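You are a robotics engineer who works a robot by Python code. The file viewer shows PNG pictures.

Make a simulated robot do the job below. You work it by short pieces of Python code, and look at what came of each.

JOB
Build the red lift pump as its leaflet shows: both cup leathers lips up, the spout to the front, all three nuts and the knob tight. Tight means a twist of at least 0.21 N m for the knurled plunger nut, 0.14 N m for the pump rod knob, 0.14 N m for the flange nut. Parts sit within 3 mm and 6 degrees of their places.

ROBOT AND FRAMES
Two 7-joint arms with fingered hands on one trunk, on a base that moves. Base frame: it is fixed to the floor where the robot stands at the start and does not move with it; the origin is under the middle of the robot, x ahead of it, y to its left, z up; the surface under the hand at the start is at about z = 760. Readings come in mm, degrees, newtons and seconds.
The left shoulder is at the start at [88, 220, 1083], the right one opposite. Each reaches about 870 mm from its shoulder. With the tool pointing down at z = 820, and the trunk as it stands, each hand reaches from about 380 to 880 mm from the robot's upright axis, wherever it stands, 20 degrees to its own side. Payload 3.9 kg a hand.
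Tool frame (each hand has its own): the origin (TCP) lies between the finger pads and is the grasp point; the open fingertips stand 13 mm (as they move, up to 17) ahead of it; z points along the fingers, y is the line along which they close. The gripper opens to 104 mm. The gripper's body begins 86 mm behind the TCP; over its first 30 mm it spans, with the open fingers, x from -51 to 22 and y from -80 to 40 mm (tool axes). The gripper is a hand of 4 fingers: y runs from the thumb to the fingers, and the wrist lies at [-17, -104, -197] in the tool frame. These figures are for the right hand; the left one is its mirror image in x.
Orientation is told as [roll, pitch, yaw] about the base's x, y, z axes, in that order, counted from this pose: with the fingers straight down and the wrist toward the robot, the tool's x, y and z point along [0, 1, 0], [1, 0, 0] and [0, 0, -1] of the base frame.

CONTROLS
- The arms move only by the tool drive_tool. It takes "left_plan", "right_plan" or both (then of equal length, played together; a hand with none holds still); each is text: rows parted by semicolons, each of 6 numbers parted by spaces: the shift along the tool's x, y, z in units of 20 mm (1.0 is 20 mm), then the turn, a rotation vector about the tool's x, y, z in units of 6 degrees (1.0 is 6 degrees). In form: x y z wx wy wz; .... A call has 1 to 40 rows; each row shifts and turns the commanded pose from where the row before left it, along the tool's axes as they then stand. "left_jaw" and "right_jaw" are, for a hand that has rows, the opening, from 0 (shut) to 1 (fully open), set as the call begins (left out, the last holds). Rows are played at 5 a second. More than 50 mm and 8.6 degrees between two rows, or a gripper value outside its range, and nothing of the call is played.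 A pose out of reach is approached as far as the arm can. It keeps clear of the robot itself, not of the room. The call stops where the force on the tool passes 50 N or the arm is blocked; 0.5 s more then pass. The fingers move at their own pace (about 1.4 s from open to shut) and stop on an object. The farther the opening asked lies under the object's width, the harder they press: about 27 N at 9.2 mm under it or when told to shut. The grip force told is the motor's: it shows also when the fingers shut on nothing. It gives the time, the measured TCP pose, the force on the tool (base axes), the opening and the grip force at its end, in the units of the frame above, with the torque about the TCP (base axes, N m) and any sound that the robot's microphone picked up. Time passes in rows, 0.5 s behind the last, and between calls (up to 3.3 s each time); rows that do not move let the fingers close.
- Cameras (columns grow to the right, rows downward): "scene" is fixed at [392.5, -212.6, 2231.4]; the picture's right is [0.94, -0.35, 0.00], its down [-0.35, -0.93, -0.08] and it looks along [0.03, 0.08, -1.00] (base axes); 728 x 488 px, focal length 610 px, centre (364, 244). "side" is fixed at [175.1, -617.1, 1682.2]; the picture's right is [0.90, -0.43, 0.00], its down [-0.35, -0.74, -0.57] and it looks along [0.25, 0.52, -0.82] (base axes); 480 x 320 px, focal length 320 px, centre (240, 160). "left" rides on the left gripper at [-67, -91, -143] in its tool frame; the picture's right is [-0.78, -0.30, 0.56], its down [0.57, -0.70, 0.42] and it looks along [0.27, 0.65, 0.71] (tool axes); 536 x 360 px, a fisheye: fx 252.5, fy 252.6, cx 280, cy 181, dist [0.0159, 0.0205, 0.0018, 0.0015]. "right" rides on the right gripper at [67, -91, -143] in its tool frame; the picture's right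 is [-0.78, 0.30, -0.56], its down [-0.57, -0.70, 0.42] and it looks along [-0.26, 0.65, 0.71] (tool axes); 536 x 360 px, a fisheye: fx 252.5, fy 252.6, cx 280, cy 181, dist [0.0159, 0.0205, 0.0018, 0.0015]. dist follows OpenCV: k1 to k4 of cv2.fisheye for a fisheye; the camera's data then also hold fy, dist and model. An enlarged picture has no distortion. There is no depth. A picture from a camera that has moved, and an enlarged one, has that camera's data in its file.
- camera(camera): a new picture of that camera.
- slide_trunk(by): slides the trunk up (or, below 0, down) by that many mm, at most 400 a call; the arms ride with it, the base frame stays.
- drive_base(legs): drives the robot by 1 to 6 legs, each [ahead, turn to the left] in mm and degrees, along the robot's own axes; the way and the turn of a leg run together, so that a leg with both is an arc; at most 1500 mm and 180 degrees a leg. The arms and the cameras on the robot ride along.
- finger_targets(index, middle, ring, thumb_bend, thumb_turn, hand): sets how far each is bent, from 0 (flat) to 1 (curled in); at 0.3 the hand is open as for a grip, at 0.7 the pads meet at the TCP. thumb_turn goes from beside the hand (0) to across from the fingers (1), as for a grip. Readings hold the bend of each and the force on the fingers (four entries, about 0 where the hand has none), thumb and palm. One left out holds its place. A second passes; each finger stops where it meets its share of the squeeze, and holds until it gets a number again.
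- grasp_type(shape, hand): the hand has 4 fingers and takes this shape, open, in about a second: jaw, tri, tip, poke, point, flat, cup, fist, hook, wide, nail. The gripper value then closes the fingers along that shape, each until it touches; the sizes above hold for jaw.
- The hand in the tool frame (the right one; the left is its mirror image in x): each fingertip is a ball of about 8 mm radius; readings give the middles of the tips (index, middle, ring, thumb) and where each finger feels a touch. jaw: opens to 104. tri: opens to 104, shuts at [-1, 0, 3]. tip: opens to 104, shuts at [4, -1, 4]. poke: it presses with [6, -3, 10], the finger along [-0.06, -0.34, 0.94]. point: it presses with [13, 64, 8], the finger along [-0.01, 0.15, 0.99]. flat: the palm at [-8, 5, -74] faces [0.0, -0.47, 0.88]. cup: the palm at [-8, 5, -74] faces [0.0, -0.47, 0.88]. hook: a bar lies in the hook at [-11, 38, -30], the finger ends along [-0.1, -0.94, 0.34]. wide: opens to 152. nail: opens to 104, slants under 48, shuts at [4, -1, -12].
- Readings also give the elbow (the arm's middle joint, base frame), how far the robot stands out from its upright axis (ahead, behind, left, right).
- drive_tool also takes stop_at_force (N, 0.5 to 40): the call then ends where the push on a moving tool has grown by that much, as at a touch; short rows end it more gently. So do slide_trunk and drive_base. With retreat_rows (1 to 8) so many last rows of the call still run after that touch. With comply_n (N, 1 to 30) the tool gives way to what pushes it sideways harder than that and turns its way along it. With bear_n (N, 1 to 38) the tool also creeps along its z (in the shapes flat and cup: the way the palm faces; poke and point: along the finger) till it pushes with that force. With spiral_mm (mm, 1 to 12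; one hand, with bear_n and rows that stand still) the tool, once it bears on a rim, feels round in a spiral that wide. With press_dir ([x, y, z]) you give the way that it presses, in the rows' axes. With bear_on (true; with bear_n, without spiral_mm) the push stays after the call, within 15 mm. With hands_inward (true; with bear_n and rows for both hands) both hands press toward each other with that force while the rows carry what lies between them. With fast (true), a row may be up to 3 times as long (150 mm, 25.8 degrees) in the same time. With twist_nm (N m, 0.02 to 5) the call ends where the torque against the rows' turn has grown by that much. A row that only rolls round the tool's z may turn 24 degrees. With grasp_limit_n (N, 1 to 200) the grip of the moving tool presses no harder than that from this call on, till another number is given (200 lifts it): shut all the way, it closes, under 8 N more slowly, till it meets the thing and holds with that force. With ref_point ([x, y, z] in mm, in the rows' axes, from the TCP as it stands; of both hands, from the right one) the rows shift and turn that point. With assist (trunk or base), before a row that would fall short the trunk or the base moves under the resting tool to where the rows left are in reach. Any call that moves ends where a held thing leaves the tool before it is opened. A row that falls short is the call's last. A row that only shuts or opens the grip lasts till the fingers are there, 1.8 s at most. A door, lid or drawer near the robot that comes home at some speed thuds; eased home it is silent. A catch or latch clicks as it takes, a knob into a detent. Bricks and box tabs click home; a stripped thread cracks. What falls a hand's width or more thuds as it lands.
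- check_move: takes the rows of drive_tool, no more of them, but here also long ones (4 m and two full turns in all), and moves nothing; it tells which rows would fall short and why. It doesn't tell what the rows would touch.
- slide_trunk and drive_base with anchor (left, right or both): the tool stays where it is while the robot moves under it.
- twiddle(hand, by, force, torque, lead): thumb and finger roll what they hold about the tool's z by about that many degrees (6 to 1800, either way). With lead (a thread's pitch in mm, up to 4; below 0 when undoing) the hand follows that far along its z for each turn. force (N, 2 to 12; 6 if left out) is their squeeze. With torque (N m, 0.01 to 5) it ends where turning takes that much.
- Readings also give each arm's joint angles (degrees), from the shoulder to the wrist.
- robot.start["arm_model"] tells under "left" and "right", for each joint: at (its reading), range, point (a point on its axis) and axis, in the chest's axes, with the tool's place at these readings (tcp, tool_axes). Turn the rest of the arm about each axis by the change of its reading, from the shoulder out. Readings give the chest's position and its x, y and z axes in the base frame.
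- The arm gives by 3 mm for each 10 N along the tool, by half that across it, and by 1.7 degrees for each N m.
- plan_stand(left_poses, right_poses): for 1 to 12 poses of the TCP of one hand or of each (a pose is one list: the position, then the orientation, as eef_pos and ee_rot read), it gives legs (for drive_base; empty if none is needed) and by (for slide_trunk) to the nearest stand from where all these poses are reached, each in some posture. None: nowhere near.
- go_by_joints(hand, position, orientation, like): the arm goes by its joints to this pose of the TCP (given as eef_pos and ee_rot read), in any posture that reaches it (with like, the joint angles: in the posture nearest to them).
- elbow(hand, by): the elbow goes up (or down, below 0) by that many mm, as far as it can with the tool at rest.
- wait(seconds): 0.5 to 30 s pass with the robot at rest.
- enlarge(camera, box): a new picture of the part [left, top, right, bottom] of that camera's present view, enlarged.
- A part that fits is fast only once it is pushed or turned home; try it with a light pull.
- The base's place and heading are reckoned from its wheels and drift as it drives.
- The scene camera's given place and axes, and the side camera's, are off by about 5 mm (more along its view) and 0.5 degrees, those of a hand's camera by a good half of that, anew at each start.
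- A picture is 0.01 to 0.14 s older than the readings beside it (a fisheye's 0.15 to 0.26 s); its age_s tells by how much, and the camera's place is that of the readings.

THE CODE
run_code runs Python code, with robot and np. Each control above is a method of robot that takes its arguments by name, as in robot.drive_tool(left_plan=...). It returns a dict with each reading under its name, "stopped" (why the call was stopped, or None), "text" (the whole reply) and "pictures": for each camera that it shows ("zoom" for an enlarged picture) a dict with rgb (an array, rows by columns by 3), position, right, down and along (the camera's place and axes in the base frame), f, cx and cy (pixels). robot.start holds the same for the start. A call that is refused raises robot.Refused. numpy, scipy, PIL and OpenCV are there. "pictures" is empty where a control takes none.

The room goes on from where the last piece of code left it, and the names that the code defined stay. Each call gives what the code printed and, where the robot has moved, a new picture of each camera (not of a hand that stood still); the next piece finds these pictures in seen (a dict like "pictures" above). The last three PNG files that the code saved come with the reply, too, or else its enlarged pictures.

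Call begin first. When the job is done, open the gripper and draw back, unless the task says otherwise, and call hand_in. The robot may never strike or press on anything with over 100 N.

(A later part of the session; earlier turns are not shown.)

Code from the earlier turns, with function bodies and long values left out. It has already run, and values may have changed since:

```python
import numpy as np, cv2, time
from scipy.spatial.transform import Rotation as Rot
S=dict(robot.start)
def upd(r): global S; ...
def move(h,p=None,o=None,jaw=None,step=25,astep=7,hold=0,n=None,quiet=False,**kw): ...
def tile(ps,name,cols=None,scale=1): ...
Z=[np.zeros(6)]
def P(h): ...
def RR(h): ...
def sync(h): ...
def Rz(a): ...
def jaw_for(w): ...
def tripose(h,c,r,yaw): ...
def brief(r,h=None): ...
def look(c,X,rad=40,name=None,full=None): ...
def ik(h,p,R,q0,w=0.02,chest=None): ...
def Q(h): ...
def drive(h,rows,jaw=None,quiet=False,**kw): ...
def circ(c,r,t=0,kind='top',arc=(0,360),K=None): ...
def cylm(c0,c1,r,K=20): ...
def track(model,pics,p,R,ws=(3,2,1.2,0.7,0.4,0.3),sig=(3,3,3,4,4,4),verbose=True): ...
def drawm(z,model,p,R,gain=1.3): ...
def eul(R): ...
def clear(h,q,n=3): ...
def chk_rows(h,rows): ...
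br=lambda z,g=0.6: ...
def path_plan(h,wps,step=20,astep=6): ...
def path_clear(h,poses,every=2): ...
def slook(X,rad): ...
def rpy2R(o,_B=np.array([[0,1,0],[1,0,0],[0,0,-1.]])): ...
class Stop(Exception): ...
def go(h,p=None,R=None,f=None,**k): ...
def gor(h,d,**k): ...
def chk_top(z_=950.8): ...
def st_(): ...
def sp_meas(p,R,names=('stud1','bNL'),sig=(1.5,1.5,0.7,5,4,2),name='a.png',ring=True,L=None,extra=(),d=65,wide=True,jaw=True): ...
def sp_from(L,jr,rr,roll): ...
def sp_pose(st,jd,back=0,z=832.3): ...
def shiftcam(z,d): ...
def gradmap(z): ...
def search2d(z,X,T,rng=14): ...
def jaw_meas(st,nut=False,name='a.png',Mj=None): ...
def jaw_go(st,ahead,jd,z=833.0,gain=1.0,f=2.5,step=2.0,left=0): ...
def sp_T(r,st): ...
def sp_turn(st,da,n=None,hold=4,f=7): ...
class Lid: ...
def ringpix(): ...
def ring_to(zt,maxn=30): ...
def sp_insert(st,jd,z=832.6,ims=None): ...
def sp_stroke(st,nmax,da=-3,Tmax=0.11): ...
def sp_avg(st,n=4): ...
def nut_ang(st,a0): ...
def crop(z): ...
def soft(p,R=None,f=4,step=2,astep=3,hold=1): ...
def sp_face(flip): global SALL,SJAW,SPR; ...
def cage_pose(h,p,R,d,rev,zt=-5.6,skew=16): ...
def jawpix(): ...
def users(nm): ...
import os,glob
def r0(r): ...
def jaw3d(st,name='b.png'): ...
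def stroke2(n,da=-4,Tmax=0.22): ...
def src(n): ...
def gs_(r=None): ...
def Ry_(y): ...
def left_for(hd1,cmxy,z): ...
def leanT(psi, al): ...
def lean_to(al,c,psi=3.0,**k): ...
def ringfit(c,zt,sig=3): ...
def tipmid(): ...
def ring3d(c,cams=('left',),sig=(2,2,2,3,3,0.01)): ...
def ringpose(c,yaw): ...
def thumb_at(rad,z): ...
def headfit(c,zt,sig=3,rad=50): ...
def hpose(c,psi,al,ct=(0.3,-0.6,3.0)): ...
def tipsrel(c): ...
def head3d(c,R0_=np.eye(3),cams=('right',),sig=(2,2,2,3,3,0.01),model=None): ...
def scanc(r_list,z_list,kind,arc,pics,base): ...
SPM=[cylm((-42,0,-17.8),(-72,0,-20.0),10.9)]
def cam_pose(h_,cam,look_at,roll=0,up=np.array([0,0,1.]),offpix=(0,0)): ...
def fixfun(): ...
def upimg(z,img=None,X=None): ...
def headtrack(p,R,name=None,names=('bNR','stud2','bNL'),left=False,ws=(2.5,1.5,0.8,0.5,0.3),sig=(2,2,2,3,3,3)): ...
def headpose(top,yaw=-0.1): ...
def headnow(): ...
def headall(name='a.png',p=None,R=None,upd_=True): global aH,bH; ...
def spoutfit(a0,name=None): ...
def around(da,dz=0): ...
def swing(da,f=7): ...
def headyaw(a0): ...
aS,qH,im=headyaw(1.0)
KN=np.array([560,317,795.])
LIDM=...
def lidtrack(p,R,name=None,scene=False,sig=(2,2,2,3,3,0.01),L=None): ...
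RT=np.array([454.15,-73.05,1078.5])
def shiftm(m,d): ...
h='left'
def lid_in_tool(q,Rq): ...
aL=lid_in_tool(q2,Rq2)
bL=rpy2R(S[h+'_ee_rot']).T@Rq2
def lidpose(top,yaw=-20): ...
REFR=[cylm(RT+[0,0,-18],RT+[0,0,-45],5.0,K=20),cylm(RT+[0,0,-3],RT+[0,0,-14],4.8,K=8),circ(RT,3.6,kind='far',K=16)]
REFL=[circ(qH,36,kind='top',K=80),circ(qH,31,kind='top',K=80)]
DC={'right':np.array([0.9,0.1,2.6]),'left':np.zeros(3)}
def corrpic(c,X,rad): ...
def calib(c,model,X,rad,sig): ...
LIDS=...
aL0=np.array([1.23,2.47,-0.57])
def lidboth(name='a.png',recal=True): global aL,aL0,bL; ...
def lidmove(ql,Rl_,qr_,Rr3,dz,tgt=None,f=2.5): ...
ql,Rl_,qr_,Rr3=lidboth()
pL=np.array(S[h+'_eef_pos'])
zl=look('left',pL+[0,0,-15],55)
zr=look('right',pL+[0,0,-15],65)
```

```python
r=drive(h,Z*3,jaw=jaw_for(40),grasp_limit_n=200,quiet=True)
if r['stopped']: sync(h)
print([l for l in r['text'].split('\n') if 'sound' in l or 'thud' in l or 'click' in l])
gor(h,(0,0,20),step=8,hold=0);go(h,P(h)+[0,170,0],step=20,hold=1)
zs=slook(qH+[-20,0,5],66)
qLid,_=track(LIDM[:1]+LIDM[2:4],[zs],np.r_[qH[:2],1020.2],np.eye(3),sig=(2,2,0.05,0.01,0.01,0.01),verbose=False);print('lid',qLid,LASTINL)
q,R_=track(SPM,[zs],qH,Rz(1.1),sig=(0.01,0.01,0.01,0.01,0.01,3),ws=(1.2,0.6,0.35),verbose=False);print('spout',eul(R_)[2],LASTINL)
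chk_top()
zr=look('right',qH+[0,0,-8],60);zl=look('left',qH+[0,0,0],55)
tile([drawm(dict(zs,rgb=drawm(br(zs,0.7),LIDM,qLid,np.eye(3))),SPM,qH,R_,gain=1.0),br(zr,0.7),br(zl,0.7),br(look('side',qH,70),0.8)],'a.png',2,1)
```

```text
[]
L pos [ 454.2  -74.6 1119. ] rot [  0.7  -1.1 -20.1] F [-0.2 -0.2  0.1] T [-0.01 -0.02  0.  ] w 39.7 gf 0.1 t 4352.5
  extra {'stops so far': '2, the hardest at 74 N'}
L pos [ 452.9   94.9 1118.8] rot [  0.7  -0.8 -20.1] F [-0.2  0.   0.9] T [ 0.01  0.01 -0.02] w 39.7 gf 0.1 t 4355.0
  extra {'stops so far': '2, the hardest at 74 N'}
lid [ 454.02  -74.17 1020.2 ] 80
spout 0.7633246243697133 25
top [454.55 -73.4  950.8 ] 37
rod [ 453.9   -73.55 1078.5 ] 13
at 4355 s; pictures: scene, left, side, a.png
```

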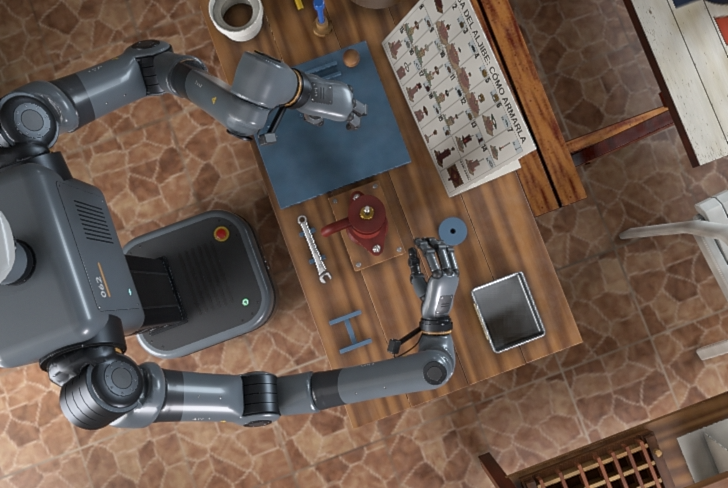

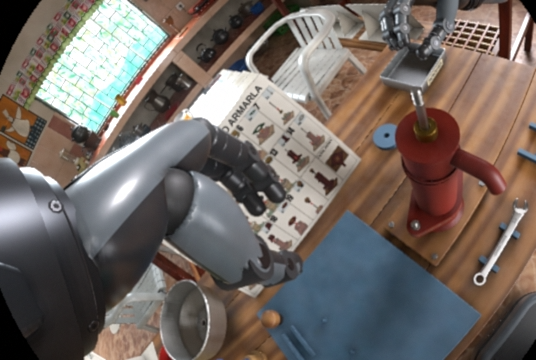

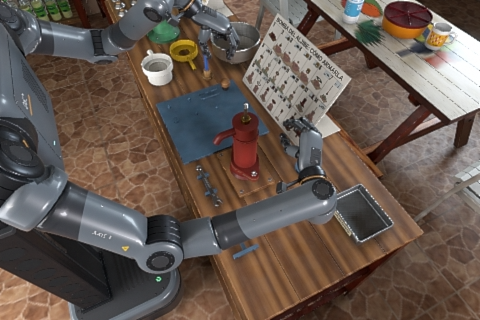

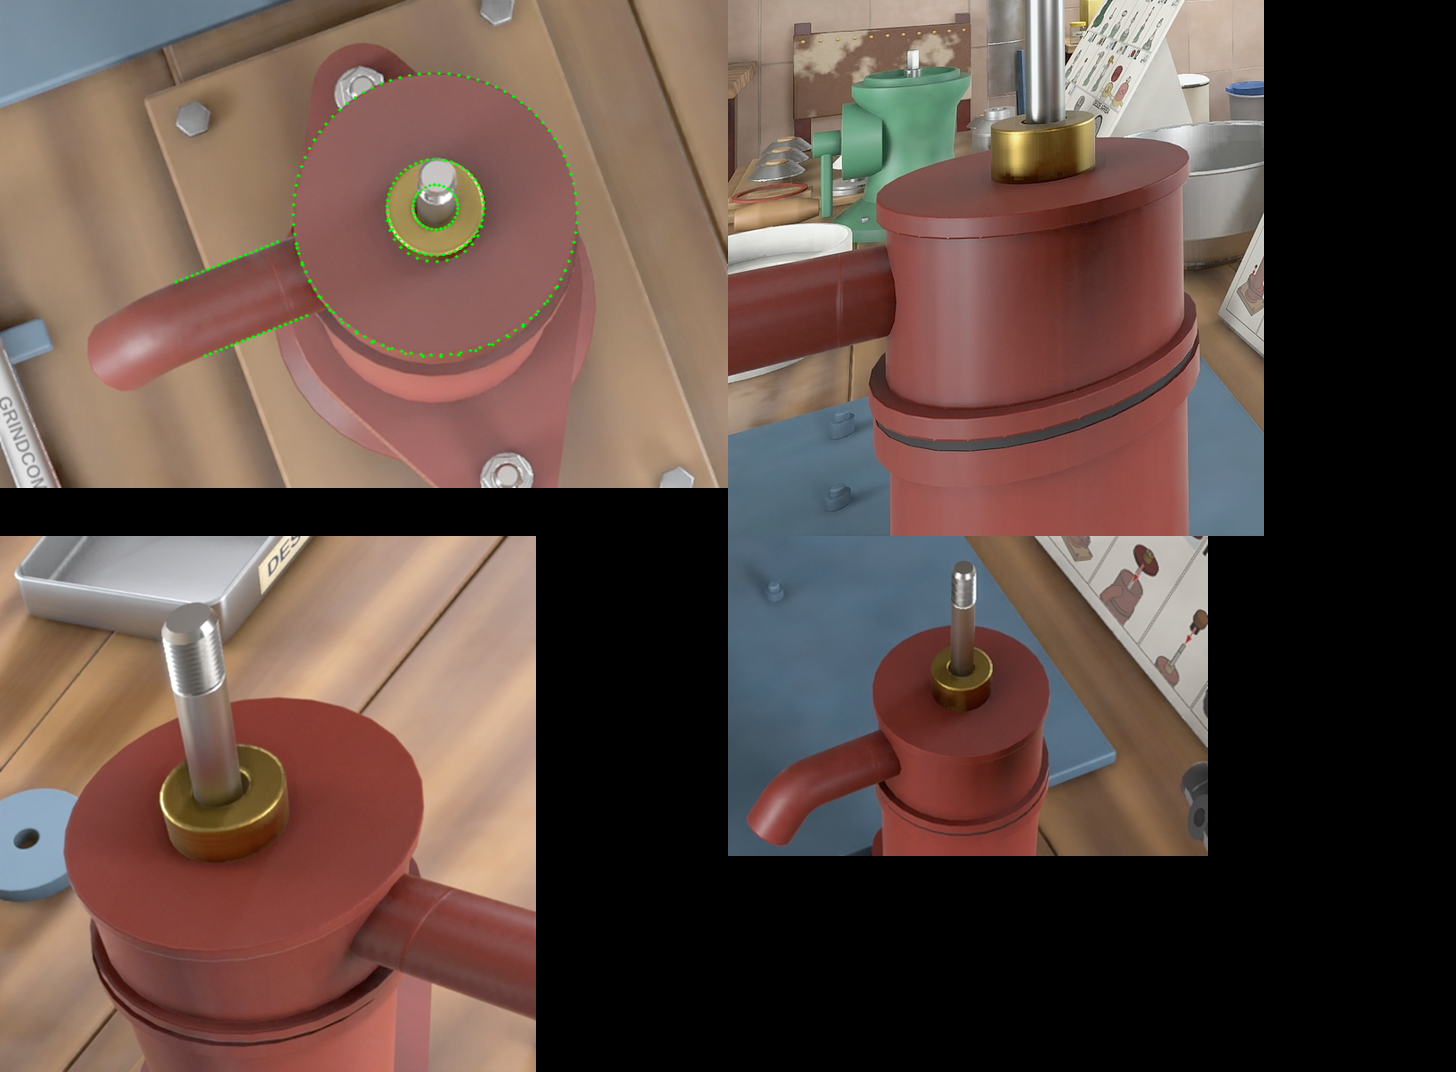

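```python
h='left'
wps=[(np.array([470,220,950.]),rpy2R([0,-5,-5])),(np.array([490,335,850.]),rpy2R([0,-25,25]))]
rows,poses=path_plan(h,wps,18,5);path_clear(h,poses,3);print(chk_rows(h,rows))
```

```text
0 [ 36.  30. -24. 119.  32. -97.  29.] 0.0 [(179, 'palm', 'rod'), (217, 'cam', 'rod')]
3 [ 29.  32. -23. 119.  28. -90.  29.] 0.0 [(190, 'palm', 'rod'), (204, 'cam', 'rod')]
6 [ 22.  33. -23. 118.  24. -84.  29.] 0.0 [(203, 'cam', 'rod'), (213, 'palm', 'rod')]
9 [ 16.  34. -22. 115.  20. -76.  30.] 0.0 [(212, 'cam', 'rod'), (227, 'palm', 'bottle')]
12 [ 11.  33. -21. 111.  13. -68.  33.] 0.0 [(176, 'palm', 'bottle'), (211, 'neck', 'bottle')]
15 [  5.  30. -20. 106.  -3. -59.  42.] 0.0 [(130, 'palm', 'bottle'), (177, 'neck', 'bottle')]
18 [  2.  24. -18.  97. -20. -49.  54.] 0.0 [(86, 'palm', 'bottle'), (147, 'neck', 'bottle')]
20 [  1.  20. -15.  89. -34. -44.  65.] 0.0 [(59, 'palm', 'bottle'), (119, 'neck', 'table')]
every row is in reach
left fingertips at the last pose, as now bent (base frame): [[516.0, 338.0, 857.0], [508.0, 356.0, 858.0], [449.0, 349.0, 895.0], [466.0, 324.0, 834.0]]
at 4355 s; pictures: scene, side
```

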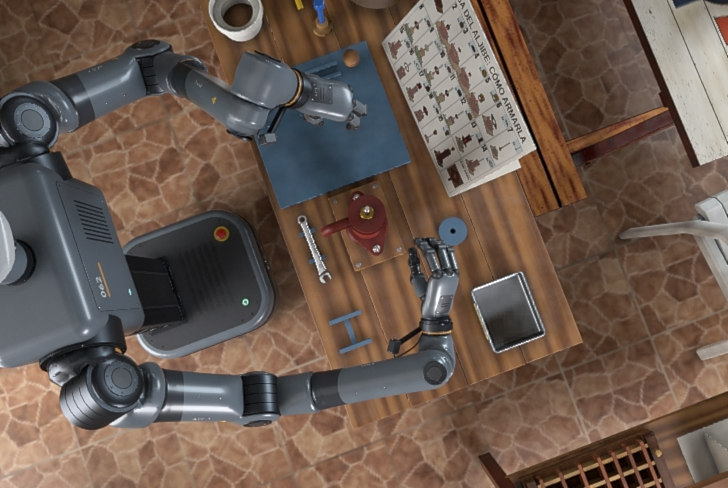

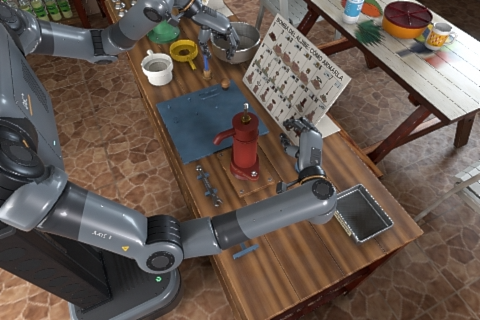

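```python
r=drive(h,rows+Z,quiet=True);brief(r,h)
zk=look('left',KN,33);zs=slook(KN,33)
def knobm(rh,z0,z1,rn): return [cylm((0,0,z0),(0,0,z1),rh,K=10),cylm((0,0,2),(0,0,9),rn,K=8),circ((0,0,0),rn,kind='near',K=30)]
KB=np.array([560,317,768.9])
lines=[circ((0,0,z_),r_,kind='near',K=24) for z_,r_ in ((0,12),(20,20),(30,20),(40,15))]
tile([upimg(br(zk,0.6),X=KN),upimg(zk,drawm(br(zk,0.6),lines,KB,np.eye(3)),X=KN),drawm(br(zs,0.6),lines,KB,np.eye(3))],'a.png',2,1.15)
print(zk['position'])
```

```text
L pos [487.4 334.5 849.9] rot [ -0.2 -25.   25.4] F [0.1 0.4 0.2] T [-0.04 -0.01 -0.02] w 39.9 gf 0.0 t 4360.2
  extra {'stops so far': '2, the hardest at 74 N'}
[388.08 211.77 935.92]
at 4361 s; pictures: scene, left, side, a.png
```

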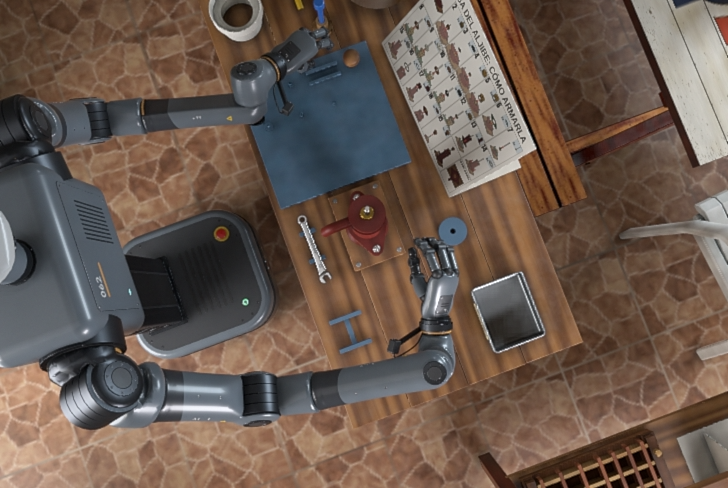

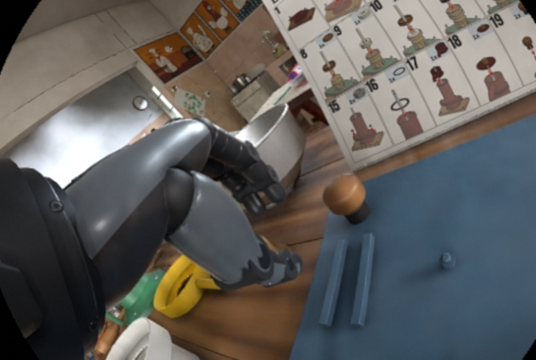

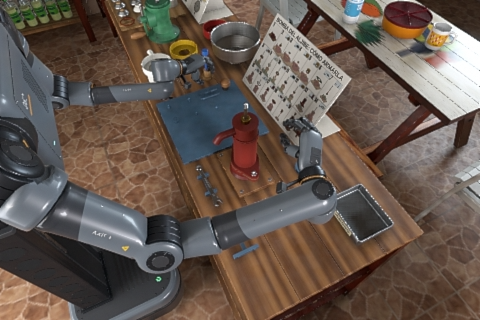

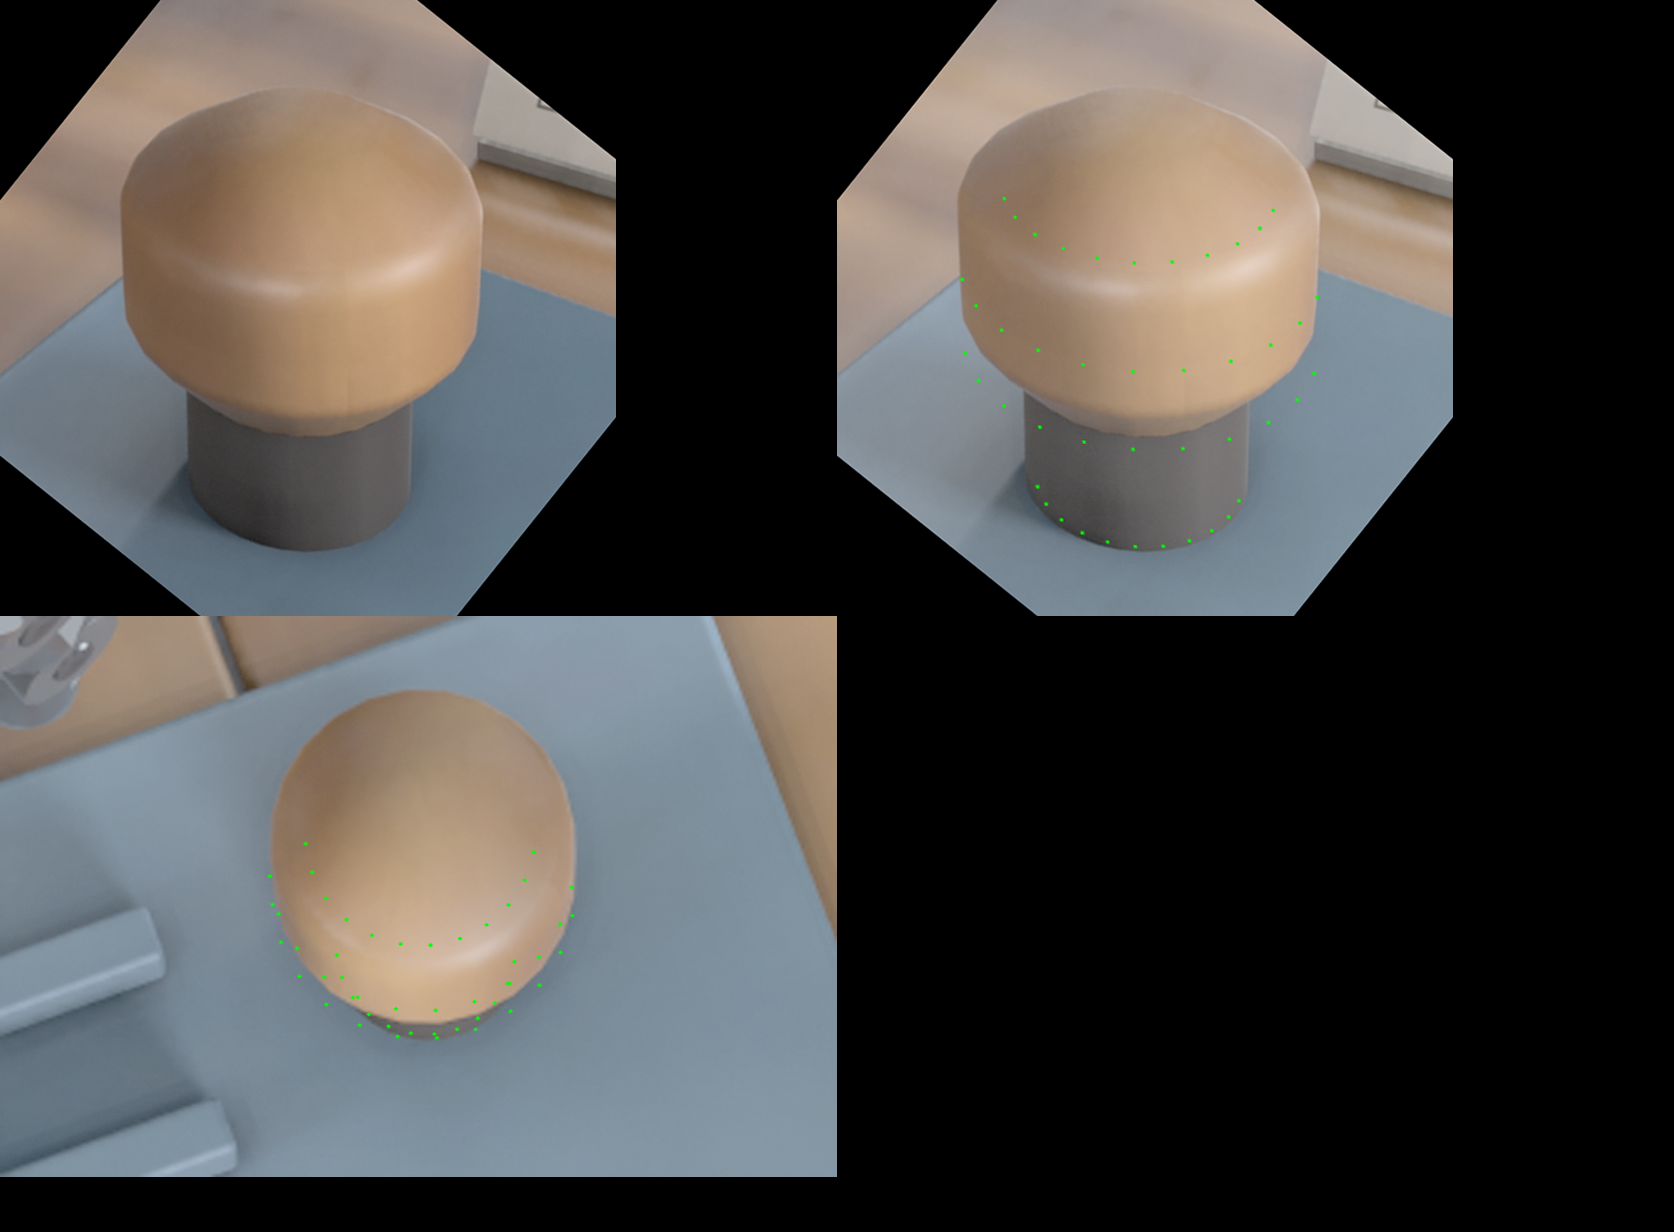

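```python
KNM=[cylm((0,0,25),(0,0,39),19.9,K=12),cylm((0,0,1),(0,0,9),13,K=8),circ((0,0,0),13,kind='near',K=30),circ((0,0,24),19.9,kind='near',K=40)]
qK,_=track(KNM,[zk,zs],KB,np.eye(3),sig=(1.5,1.5,0.5,0.01,0.01,0.01),ws=(1.5,0.8,0.5,0.3),verbose=False);print(qK,LASTINL)
qK=np.r_[qK[:2],768.9]
r=drive(h,Z*4,jaw=jaw_for(54),grasp_limit_n=200,quiet=True)
pt,Rt=tripose(h,qK+[0,0,30.5],20,-5);print(pt)
wps=[(P(h)+[0,-10,40],rpy2R([0,-10,10])),(pt+[0,0,70],Rt),(pt+[0,0,28],Rt)]
rows,poses=path_plan(h,wps,14,5);path_clear(h,poses,3);print(chk_rows(h,rows).split('\n')[0])
r=drive(h,rows+Z*2,quiet=True);brief(r,h)
go(h,pt,Rt,step=3,hold=2,f=3);tipsrel(qK)
zk=look('left',qK+[0,0,25],40)
q,R_=track(KNM,[zk],qK,np.eye(3),sig=(2,2,0.5,0.01,0.01,0.01),ws=(2,1.2,0.6,0.3),verbose=False);print(q,LASTINL,'in tool',rpy2R(S[h+'_ee_rot']).T@(q+[0,0,30.5]-np.array(S[h+'_eef_pos'])))
tile([drawm(br(zk,0.6),KNM,q,np.eye(3)),br(look('side',qK+[0,0,30],60),0.8)],'a.png',2,1.1)
```

```text
[560.44 317.54 768.56] 118
[559.47 317.22 803.1 ]
0 [  1.  23. -16.  93. -25. -46.  59.] 0.0 [(61, 'palm', 'bottle'), (129, 'neck', 'bottle')]
3 [  5.  32. -17. 100.   0. -54.  44.] 0.0 [(71, 'palm', 'bottle'), (128, 'neck', 'bottle')]
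6 [ 13.  36. -19.  94.  17. -56.  33.] 0.0 [(69, 'palm', 'bottle'), (109, 'neck', 'bottle')]
9 [ 24.  37. -22.  82.  30. -56.  20.] 0.0 [(71, 'palm', 'bottle'), (85, 'neck', 'bottle')]
12 [ 27.  35. -24.  75.  33. -53.  15.] 0.0 [(60, 'palm', 'bottle'), (64, 'neck', 'bottle')]
14 [ 27.  34. -25.  71.  33. -50.  15.] 0.0 [(49, 'palm', 'bottle'), (50, 'neck', 'bottle')]
every row is in reach
L pos [559.1 316.7 830.7] rot [-0.1  0.3 -5.1] F [-0.27 -0.19  0.23] T [-0.02  0.   -0.01] w 51.4 gf 0.1 t 4365.6
  extra {'stops so far': '2, the hardest at 74 N'}
L pos [559.  318.3 801.5] rot [-0.1  0.3 -5.1] F [-0.12 -0.24  0.02] T [-0.04  0.02  0.01] w 51.4 gf 0.0 t 4368.5
  extra {'stops so far': '2, the hardest at 74 N'}
tips r,az,z [(np.float64(34.1), -22, np.float64(797.3)), (np.float64(35.5), 14, np.float64(798.5)), (np.float64(32.4), 101, np.float64(855.0)), (np.float64(36.1), 174, np.float64(798.8))]
[560.2  318.01 768.8 ] 44 in tool [0.02 1.22 2.19]
at 4369 s; pictures: scene, left, side, a.png
```

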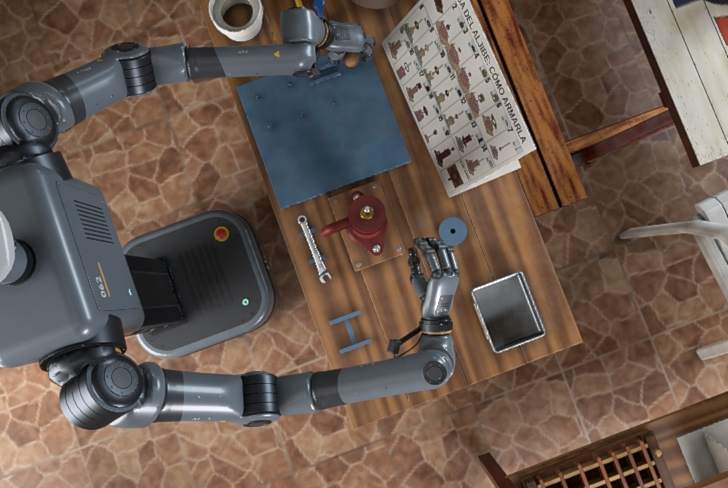

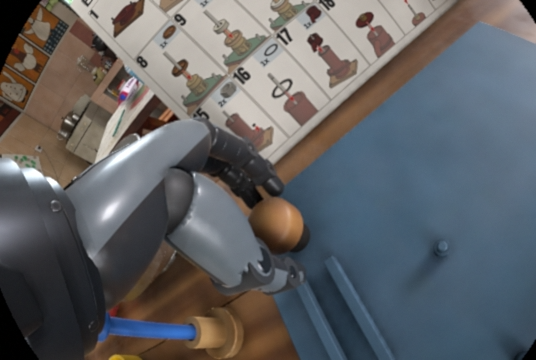

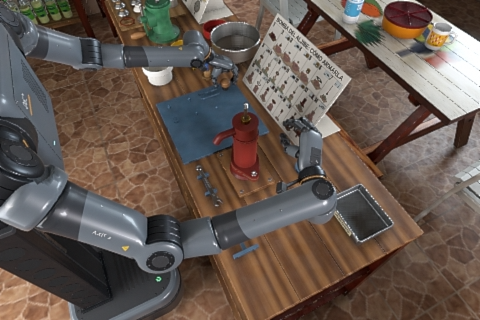

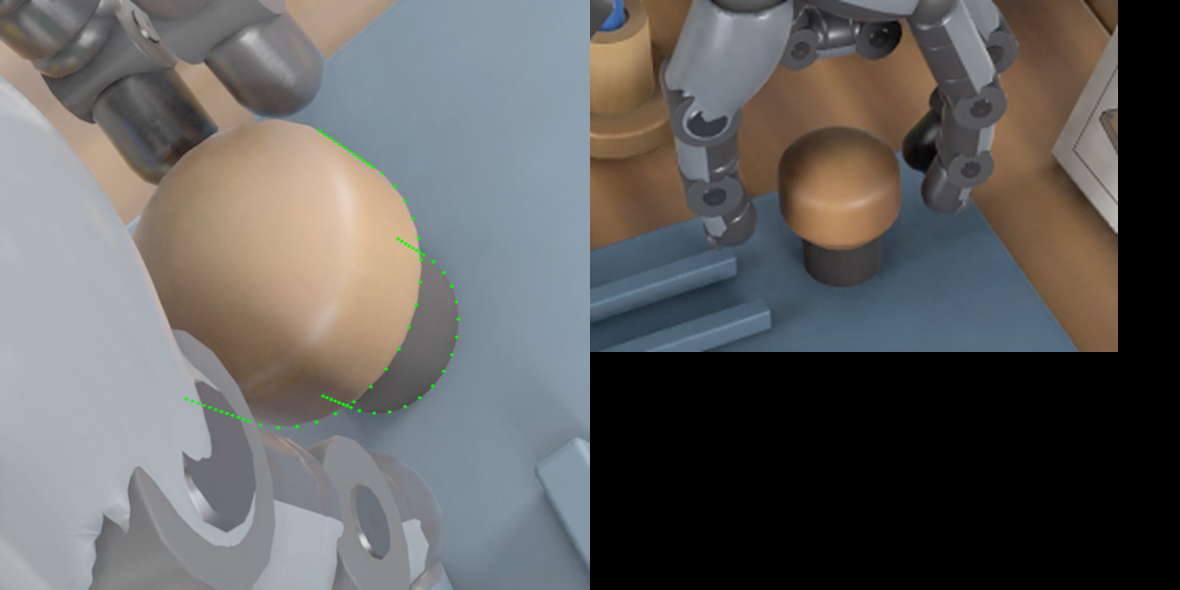

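```python
r=drive(h,Z*8,jaw=jaw_for(28),grasp_limit_n=10,quiet=True);gs_();tipsrel(qK)
def knob_left(p,R=np.eye(3),corr=False,sig=(1.5,1.5,1.5,2,2,0.01)):
    z=(corrpic if corr else look)('left',p+[0,0,22],38);res=[]
    for o in ((0,0,0),(0,1,0),(0,-1,0),(1,0,0),(-1,0,0)):
        q,Rq=track(KNM,[z],p+o,R,sig=sig,ws=(1.6,1.0,0.6,0.3),verbose=False);res.append((LASTINL,q,Rq))
    n,q,Rq=max(res,key=lambda t:t[0]);Rm=rpy2R(S[h+'_ee_rot'])
    a=Rm.T@(q+(DC['left'] if corr else 0)-np.array(S[h+'_eef_pos']))
    print('knob foot',np.round(q,2),'tilt',np.round(np.degrees(Rq[:2,2]),1),n,'in tool',np.round(a,2))
    return q,Rq,a,drawm(br(z,0.6),KNM,q,Rq)
q0,Rq0,a0,im0=knob_left(qK)
r=move(h,P(h)+[0,0,12],None,step=3,hold=3,quiet=True);gs_();print(r[h+'_mean force'],r['stopped'])
q1,Rq1,a1,im1=knob_left(q0+[0,0,12],Rq0)
r=robot.wait(seconds=6);upd(r);gs_()
q2,Rq2,aK,im2=knob_left(q1,Rq1)
tile([im0,im2,br(look('side',qK+[0,0,35],60),0.8)],'a.png',2,1)
```

```text
[559.2, 318.0, 801.7] [0.0, 0.2, -5.1] w 31.2 ff [5.0, 4.0, 0.0, 0.0, 8.4, 0.0] [[-6.8, 18.6, 4.7], [9.4, 17.2, 3.9], None, [-0.1, -19.4, 3.2]]
tips r,az,z [(np.float64(24.4), -26, np.float64(797.6)), (np.float64(26.0), 21, np.float64(798.2)), (np.float64(30.7), 96, np.float64(866.2)), (np.float64(26.3), 175, np.float64(799.4))]
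knob foot [558.83 318.55 768.48] tilt [0.6 0.2] 37 in tool [ 0.52 -0.2  33.22]
    [557.9, 316.5, 813.8] [0.1, 0.4, -5.1] w 31.1 ff [4.7, 3.8, 0.0, 0.1, 8.4, 0.0] [[-6.6, 18.0, 5.0], [9.1, 17.8, 4.5], None, [0.2, -19.1, 4.3]]
[-0.15, -0.1, -0.71] None
knob foot [559.24 317.95 780.51] tilt [1.2 0.4] 39 in tool [ 1.4   1.35 33.39]
    [558.0, 316.6, 813.9] [0.1, 0.4, -5.1] w 30.8 ff [3.8, 4.4, 0.0, 0.1, 7.9, 0.0] [[-7.1, 18.2, 4.7], [8.4, 18.3, 4.0], None, [0.0, -19.1, 4.2]]
knob foot [558.1  317.64 782.75] tilt [ 0.7 -0.3] 39 in tool [ 0.99  0.23 31.15]
at 4381 s; pictures: scene, left, side, a.png
```

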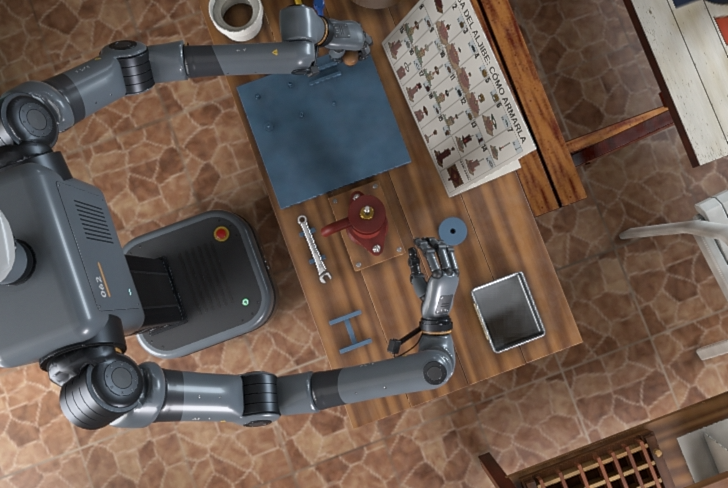

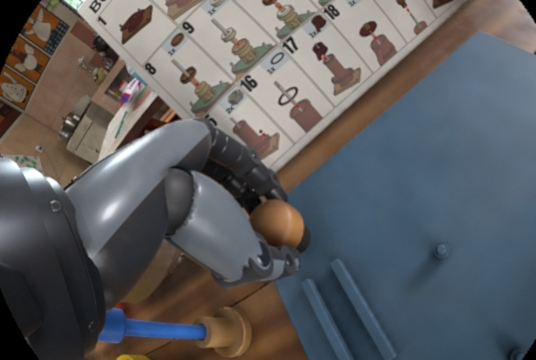

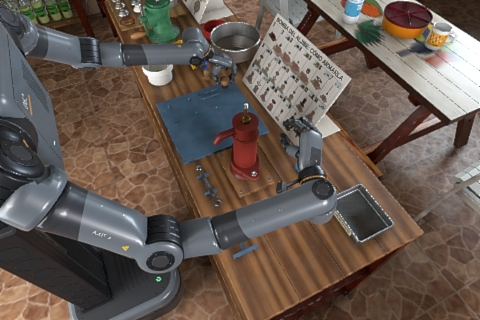

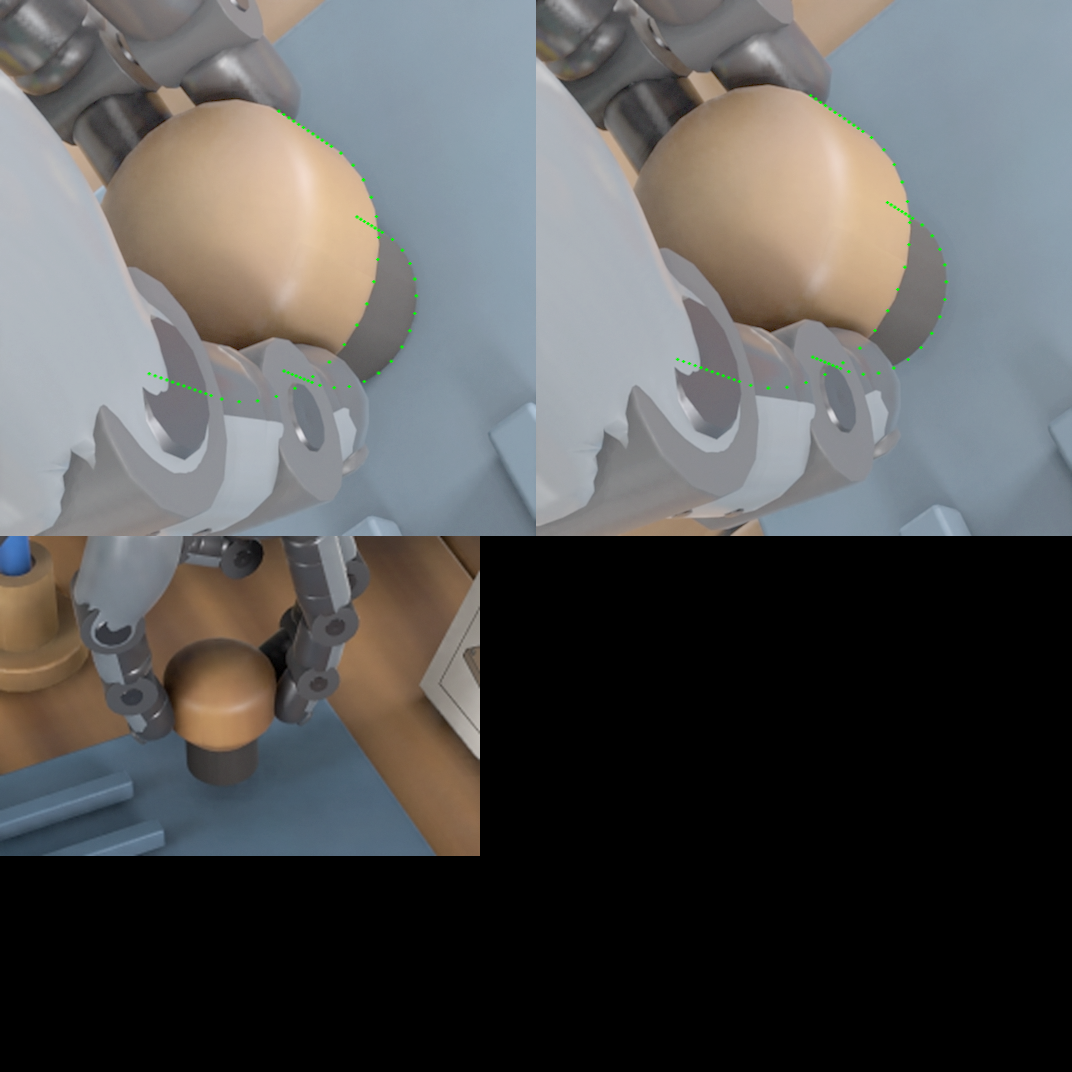

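```python
import inspect
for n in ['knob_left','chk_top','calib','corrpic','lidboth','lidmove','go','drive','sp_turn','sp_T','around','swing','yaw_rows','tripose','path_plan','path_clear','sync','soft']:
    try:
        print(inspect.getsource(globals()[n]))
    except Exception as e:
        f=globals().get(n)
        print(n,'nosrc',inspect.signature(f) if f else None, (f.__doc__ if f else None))
print(KNM)
print(h,P('left'),P('right'))
```

```text
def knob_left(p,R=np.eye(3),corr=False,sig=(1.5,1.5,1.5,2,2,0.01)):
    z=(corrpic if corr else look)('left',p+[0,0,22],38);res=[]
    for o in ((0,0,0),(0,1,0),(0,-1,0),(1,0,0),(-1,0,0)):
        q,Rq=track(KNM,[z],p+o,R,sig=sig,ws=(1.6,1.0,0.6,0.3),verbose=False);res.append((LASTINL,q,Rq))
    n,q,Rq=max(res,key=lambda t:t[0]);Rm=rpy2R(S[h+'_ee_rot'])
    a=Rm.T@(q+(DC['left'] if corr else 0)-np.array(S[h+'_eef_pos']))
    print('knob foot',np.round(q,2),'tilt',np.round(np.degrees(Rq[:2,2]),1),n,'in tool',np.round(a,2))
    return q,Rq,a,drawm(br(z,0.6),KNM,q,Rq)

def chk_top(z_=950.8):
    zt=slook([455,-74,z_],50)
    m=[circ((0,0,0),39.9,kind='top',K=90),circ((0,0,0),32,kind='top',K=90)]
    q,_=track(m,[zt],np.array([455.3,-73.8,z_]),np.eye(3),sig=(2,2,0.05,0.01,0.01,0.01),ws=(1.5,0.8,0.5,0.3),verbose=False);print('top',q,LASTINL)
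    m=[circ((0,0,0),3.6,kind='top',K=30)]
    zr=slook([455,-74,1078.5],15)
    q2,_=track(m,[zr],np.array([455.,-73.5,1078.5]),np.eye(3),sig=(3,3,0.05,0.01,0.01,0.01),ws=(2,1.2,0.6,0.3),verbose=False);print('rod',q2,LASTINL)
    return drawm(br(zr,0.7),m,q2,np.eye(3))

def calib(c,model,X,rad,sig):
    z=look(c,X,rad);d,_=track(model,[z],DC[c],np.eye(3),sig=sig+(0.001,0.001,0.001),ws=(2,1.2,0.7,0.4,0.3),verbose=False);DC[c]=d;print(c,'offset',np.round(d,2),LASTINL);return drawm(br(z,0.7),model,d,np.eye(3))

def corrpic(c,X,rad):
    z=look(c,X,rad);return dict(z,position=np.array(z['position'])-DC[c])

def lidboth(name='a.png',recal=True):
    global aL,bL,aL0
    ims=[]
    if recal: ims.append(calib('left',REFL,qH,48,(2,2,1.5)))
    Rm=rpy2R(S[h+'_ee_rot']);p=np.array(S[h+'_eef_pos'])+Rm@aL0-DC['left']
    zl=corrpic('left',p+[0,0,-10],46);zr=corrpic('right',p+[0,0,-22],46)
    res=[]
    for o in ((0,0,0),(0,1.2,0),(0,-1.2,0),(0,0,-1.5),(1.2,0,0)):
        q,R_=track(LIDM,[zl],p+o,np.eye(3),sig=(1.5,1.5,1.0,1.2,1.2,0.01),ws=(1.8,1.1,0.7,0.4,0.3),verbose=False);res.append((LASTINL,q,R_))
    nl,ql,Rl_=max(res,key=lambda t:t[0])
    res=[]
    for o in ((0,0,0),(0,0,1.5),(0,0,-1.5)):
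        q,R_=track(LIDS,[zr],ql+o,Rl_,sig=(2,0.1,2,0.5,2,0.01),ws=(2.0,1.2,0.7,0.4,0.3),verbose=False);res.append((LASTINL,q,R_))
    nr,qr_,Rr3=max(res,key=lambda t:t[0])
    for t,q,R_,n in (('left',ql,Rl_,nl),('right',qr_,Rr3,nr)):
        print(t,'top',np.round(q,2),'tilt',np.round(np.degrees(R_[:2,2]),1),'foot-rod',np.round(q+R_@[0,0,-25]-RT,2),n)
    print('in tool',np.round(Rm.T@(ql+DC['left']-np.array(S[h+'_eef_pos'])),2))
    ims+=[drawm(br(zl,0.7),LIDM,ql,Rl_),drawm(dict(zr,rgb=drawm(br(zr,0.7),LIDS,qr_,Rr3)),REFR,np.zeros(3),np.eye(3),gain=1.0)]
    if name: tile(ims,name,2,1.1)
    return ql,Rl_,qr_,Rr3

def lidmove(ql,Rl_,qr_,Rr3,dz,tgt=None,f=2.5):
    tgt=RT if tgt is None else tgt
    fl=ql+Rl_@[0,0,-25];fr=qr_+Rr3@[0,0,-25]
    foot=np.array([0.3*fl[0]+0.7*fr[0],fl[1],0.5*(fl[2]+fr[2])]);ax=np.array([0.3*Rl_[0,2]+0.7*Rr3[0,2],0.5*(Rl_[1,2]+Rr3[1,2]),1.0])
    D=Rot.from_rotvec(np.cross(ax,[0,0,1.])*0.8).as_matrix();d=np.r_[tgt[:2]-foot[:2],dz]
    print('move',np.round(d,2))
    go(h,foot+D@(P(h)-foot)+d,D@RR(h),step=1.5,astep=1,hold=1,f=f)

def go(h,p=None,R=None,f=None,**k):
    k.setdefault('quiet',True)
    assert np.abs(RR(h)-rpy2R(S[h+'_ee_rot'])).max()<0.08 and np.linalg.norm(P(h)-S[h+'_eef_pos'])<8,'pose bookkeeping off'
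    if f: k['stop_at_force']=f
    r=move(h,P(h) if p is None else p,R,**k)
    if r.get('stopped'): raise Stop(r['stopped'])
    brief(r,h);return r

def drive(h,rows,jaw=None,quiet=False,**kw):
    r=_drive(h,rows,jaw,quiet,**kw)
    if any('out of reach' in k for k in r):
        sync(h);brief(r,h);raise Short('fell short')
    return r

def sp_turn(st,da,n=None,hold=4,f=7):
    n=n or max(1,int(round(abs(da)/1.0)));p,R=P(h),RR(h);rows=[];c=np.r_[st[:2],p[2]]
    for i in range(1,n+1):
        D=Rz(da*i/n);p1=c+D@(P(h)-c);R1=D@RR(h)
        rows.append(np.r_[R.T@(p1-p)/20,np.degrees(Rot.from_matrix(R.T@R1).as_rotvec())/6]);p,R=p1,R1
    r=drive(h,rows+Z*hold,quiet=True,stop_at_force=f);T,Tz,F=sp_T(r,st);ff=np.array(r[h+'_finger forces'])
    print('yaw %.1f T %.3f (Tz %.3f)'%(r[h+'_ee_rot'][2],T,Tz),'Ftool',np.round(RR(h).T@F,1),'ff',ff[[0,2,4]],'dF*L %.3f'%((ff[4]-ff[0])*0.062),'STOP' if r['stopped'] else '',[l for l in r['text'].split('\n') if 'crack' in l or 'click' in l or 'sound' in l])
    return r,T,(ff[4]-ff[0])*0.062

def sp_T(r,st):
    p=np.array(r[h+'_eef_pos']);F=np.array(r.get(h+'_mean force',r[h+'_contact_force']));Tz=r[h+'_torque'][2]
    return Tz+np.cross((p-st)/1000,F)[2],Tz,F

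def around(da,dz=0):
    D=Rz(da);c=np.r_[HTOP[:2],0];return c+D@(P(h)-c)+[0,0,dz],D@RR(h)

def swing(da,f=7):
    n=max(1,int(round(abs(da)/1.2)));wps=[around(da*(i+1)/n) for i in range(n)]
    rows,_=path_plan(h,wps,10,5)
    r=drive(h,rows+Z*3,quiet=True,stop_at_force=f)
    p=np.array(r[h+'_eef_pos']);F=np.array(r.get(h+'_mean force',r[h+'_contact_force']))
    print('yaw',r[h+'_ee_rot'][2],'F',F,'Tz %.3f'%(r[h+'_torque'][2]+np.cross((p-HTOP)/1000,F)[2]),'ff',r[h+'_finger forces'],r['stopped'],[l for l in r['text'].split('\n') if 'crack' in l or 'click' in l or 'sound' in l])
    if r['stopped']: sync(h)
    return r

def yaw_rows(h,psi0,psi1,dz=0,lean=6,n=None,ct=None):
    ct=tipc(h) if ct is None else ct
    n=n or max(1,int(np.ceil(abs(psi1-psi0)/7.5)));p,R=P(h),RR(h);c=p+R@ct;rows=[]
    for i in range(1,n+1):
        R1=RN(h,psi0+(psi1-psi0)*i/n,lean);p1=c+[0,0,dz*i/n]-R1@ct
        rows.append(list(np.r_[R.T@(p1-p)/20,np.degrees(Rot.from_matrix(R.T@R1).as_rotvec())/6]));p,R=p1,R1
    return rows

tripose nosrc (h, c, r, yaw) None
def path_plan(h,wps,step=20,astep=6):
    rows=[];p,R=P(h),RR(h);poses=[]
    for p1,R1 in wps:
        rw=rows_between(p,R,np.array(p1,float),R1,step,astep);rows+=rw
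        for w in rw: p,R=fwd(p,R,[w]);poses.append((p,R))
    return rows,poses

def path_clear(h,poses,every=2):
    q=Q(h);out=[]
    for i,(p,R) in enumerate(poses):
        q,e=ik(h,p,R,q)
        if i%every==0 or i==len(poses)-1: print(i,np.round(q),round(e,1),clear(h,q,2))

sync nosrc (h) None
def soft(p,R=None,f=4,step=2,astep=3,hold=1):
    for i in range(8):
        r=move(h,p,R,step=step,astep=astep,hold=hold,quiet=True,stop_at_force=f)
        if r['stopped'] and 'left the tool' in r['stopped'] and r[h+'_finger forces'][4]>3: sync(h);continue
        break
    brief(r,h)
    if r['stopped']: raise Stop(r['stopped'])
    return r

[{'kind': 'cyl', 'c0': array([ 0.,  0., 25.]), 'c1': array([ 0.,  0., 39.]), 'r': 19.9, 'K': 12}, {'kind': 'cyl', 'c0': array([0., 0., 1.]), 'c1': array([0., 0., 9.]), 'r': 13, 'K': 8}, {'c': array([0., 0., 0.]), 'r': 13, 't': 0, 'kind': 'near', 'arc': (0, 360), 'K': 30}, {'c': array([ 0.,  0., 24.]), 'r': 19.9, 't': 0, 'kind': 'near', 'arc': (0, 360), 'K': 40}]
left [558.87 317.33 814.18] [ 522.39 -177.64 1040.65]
at 4381 s; pictures: none, as the robot has not moved
```

```python
h='left'
print(S['left_eef_pos'],S['left_ee_rot'],S['left_finger forces'],np.round(Q(h)))
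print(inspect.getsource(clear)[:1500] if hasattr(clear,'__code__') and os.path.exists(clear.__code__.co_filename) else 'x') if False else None
for yw in range(-120,61,15):
    q,e=ik(h,np.array([454,-74,1108.]),rpy2R([0,0,yw]),Q(h))
    print(yw,np.round(q),round(e,1),clear(h,q,2))
wps=[((540,280,860),rpy2R([0,0,-8])),((478,149,950),rpy2R([0,0,-15])),((470,120,1100),rpy2R([0,0,-20])),((462,40,1128),rpy2R([0,0,-20])),((454.5,-73,1128),rpy2R([0,0,-20]))]
rows,poses=path_plan(h,wps,20,4);print(len(rows));path_clear(h,poses,3)
```

```text
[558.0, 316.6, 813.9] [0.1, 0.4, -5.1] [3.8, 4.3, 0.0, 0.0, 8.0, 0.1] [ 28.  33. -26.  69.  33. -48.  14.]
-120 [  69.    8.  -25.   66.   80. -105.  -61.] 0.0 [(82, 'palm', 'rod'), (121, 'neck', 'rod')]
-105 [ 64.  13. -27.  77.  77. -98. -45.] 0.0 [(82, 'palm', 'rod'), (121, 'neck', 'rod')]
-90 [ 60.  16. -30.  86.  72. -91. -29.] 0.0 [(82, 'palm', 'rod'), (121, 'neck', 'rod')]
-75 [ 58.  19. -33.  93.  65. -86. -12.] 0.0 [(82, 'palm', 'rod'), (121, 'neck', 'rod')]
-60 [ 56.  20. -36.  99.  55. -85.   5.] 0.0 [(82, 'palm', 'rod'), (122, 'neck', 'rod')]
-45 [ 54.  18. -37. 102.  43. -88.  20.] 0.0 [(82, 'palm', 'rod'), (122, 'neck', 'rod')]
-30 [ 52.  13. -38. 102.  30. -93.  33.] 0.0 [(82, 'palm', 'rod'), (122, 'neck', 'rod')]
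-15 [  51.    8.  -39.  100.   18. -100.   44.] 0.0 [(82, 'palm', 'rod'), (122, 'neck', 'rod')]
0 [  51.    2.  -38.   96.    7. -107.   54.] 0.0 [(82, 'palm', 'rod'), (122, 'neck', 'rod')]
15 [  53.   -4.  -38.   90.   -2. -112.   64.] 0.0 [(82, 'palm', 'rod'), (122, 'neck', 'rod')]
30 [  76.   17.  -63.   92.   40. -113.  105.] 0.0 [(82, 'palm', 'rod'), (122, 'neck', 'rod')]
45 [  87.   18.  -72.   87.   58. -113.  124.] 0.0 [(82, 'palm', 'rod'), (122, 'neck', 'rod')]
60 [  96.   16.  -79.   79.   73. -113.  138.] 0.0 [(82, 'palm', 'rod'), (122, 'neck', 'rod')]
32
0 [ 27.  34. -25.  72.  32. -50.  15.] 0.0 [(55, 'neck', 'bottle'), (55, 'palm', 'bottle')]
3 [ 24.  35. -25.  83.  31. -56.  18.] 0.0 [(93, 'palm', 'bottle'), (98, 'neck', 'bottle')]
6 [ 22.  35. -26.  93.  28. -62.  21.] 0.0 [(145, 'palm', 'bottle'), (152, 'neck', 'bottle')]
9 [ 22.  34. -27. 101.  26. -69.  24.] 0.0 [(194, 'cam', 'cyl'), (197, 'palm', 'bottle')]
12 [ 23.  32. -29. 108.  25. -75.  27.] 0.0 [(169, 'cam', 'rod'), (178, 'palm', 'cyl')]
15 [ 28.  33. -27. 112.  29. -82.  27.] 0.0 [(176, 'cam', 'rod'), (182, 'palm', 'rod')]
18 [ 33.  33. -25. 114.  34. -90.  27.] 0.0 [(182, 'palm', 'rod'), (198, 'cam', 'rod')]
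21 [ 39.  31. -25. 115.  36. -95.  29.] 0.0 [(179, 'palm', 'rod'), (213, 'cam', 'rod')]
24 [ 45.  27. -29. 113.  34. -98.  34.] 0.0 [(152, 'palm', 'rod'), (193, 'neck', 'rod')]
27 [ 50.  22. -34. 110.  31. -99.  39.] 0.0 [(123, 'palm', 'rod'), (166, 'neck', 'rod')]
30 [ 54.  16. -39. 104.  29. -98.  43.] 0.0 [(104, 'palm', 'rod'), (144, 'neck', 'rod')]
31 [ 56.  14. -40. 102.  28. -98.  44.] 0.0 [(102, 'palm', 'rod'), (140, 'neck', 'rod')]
at 4381 s; pictures: none, as the robot has not moved
```

```python
wps=[((540,280,860),rpy2R([0,0,-8])),((478,149,950),rpy2R([0,0,-15])),((470,120,1100),rpy2R([0,0,-20])),((462,40,1130),rpy2R([0,0,-20]))]
rows,poses=path_plan(h,wps,15,4);print(len(rows))
r=drive(h,rows+Z*2,quiet=True);brief(r,h);print(r['stopped'],r[h+'_finger forces'])
aK=np.array([0.8,0.3,33.])
p=np.array(S[h+'_eef_pos'])+rpy2R(S[h+'_ee_rot'])@aK
q,Rq,a,im=knob_left(p);tile([im],'a.png',1,1.2)
```

```text
34
L pos [ 462.8   41.2 1128.1] rot [  0.2  -0.1 -19.7] F [ 0.09 -0.38 -0.92] T [ 0.02 -0.02 -0.02] w 30.8 gf 8.8 t 4388.0
   touch [[-6.8, 17.7, 4.9], [9.0, 18.5, 4.5], None, [0.2, -19.0, 3.6]] ff [3.3, 4.6, 0.0, 0.0, 7.9]
  extra {'stops so far': '2, the hardest at 74 N'}
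None [3.3, 4.6, 0.0, 0.0, 7.9, 0.0]
knob foot [ 462.38   41.31 1095.66] tilt [-0.3 -0.6] 37 in tool [-0.12 -0.4  32.34]
at 4388 s; pictures: scene, left, side, a.png
```

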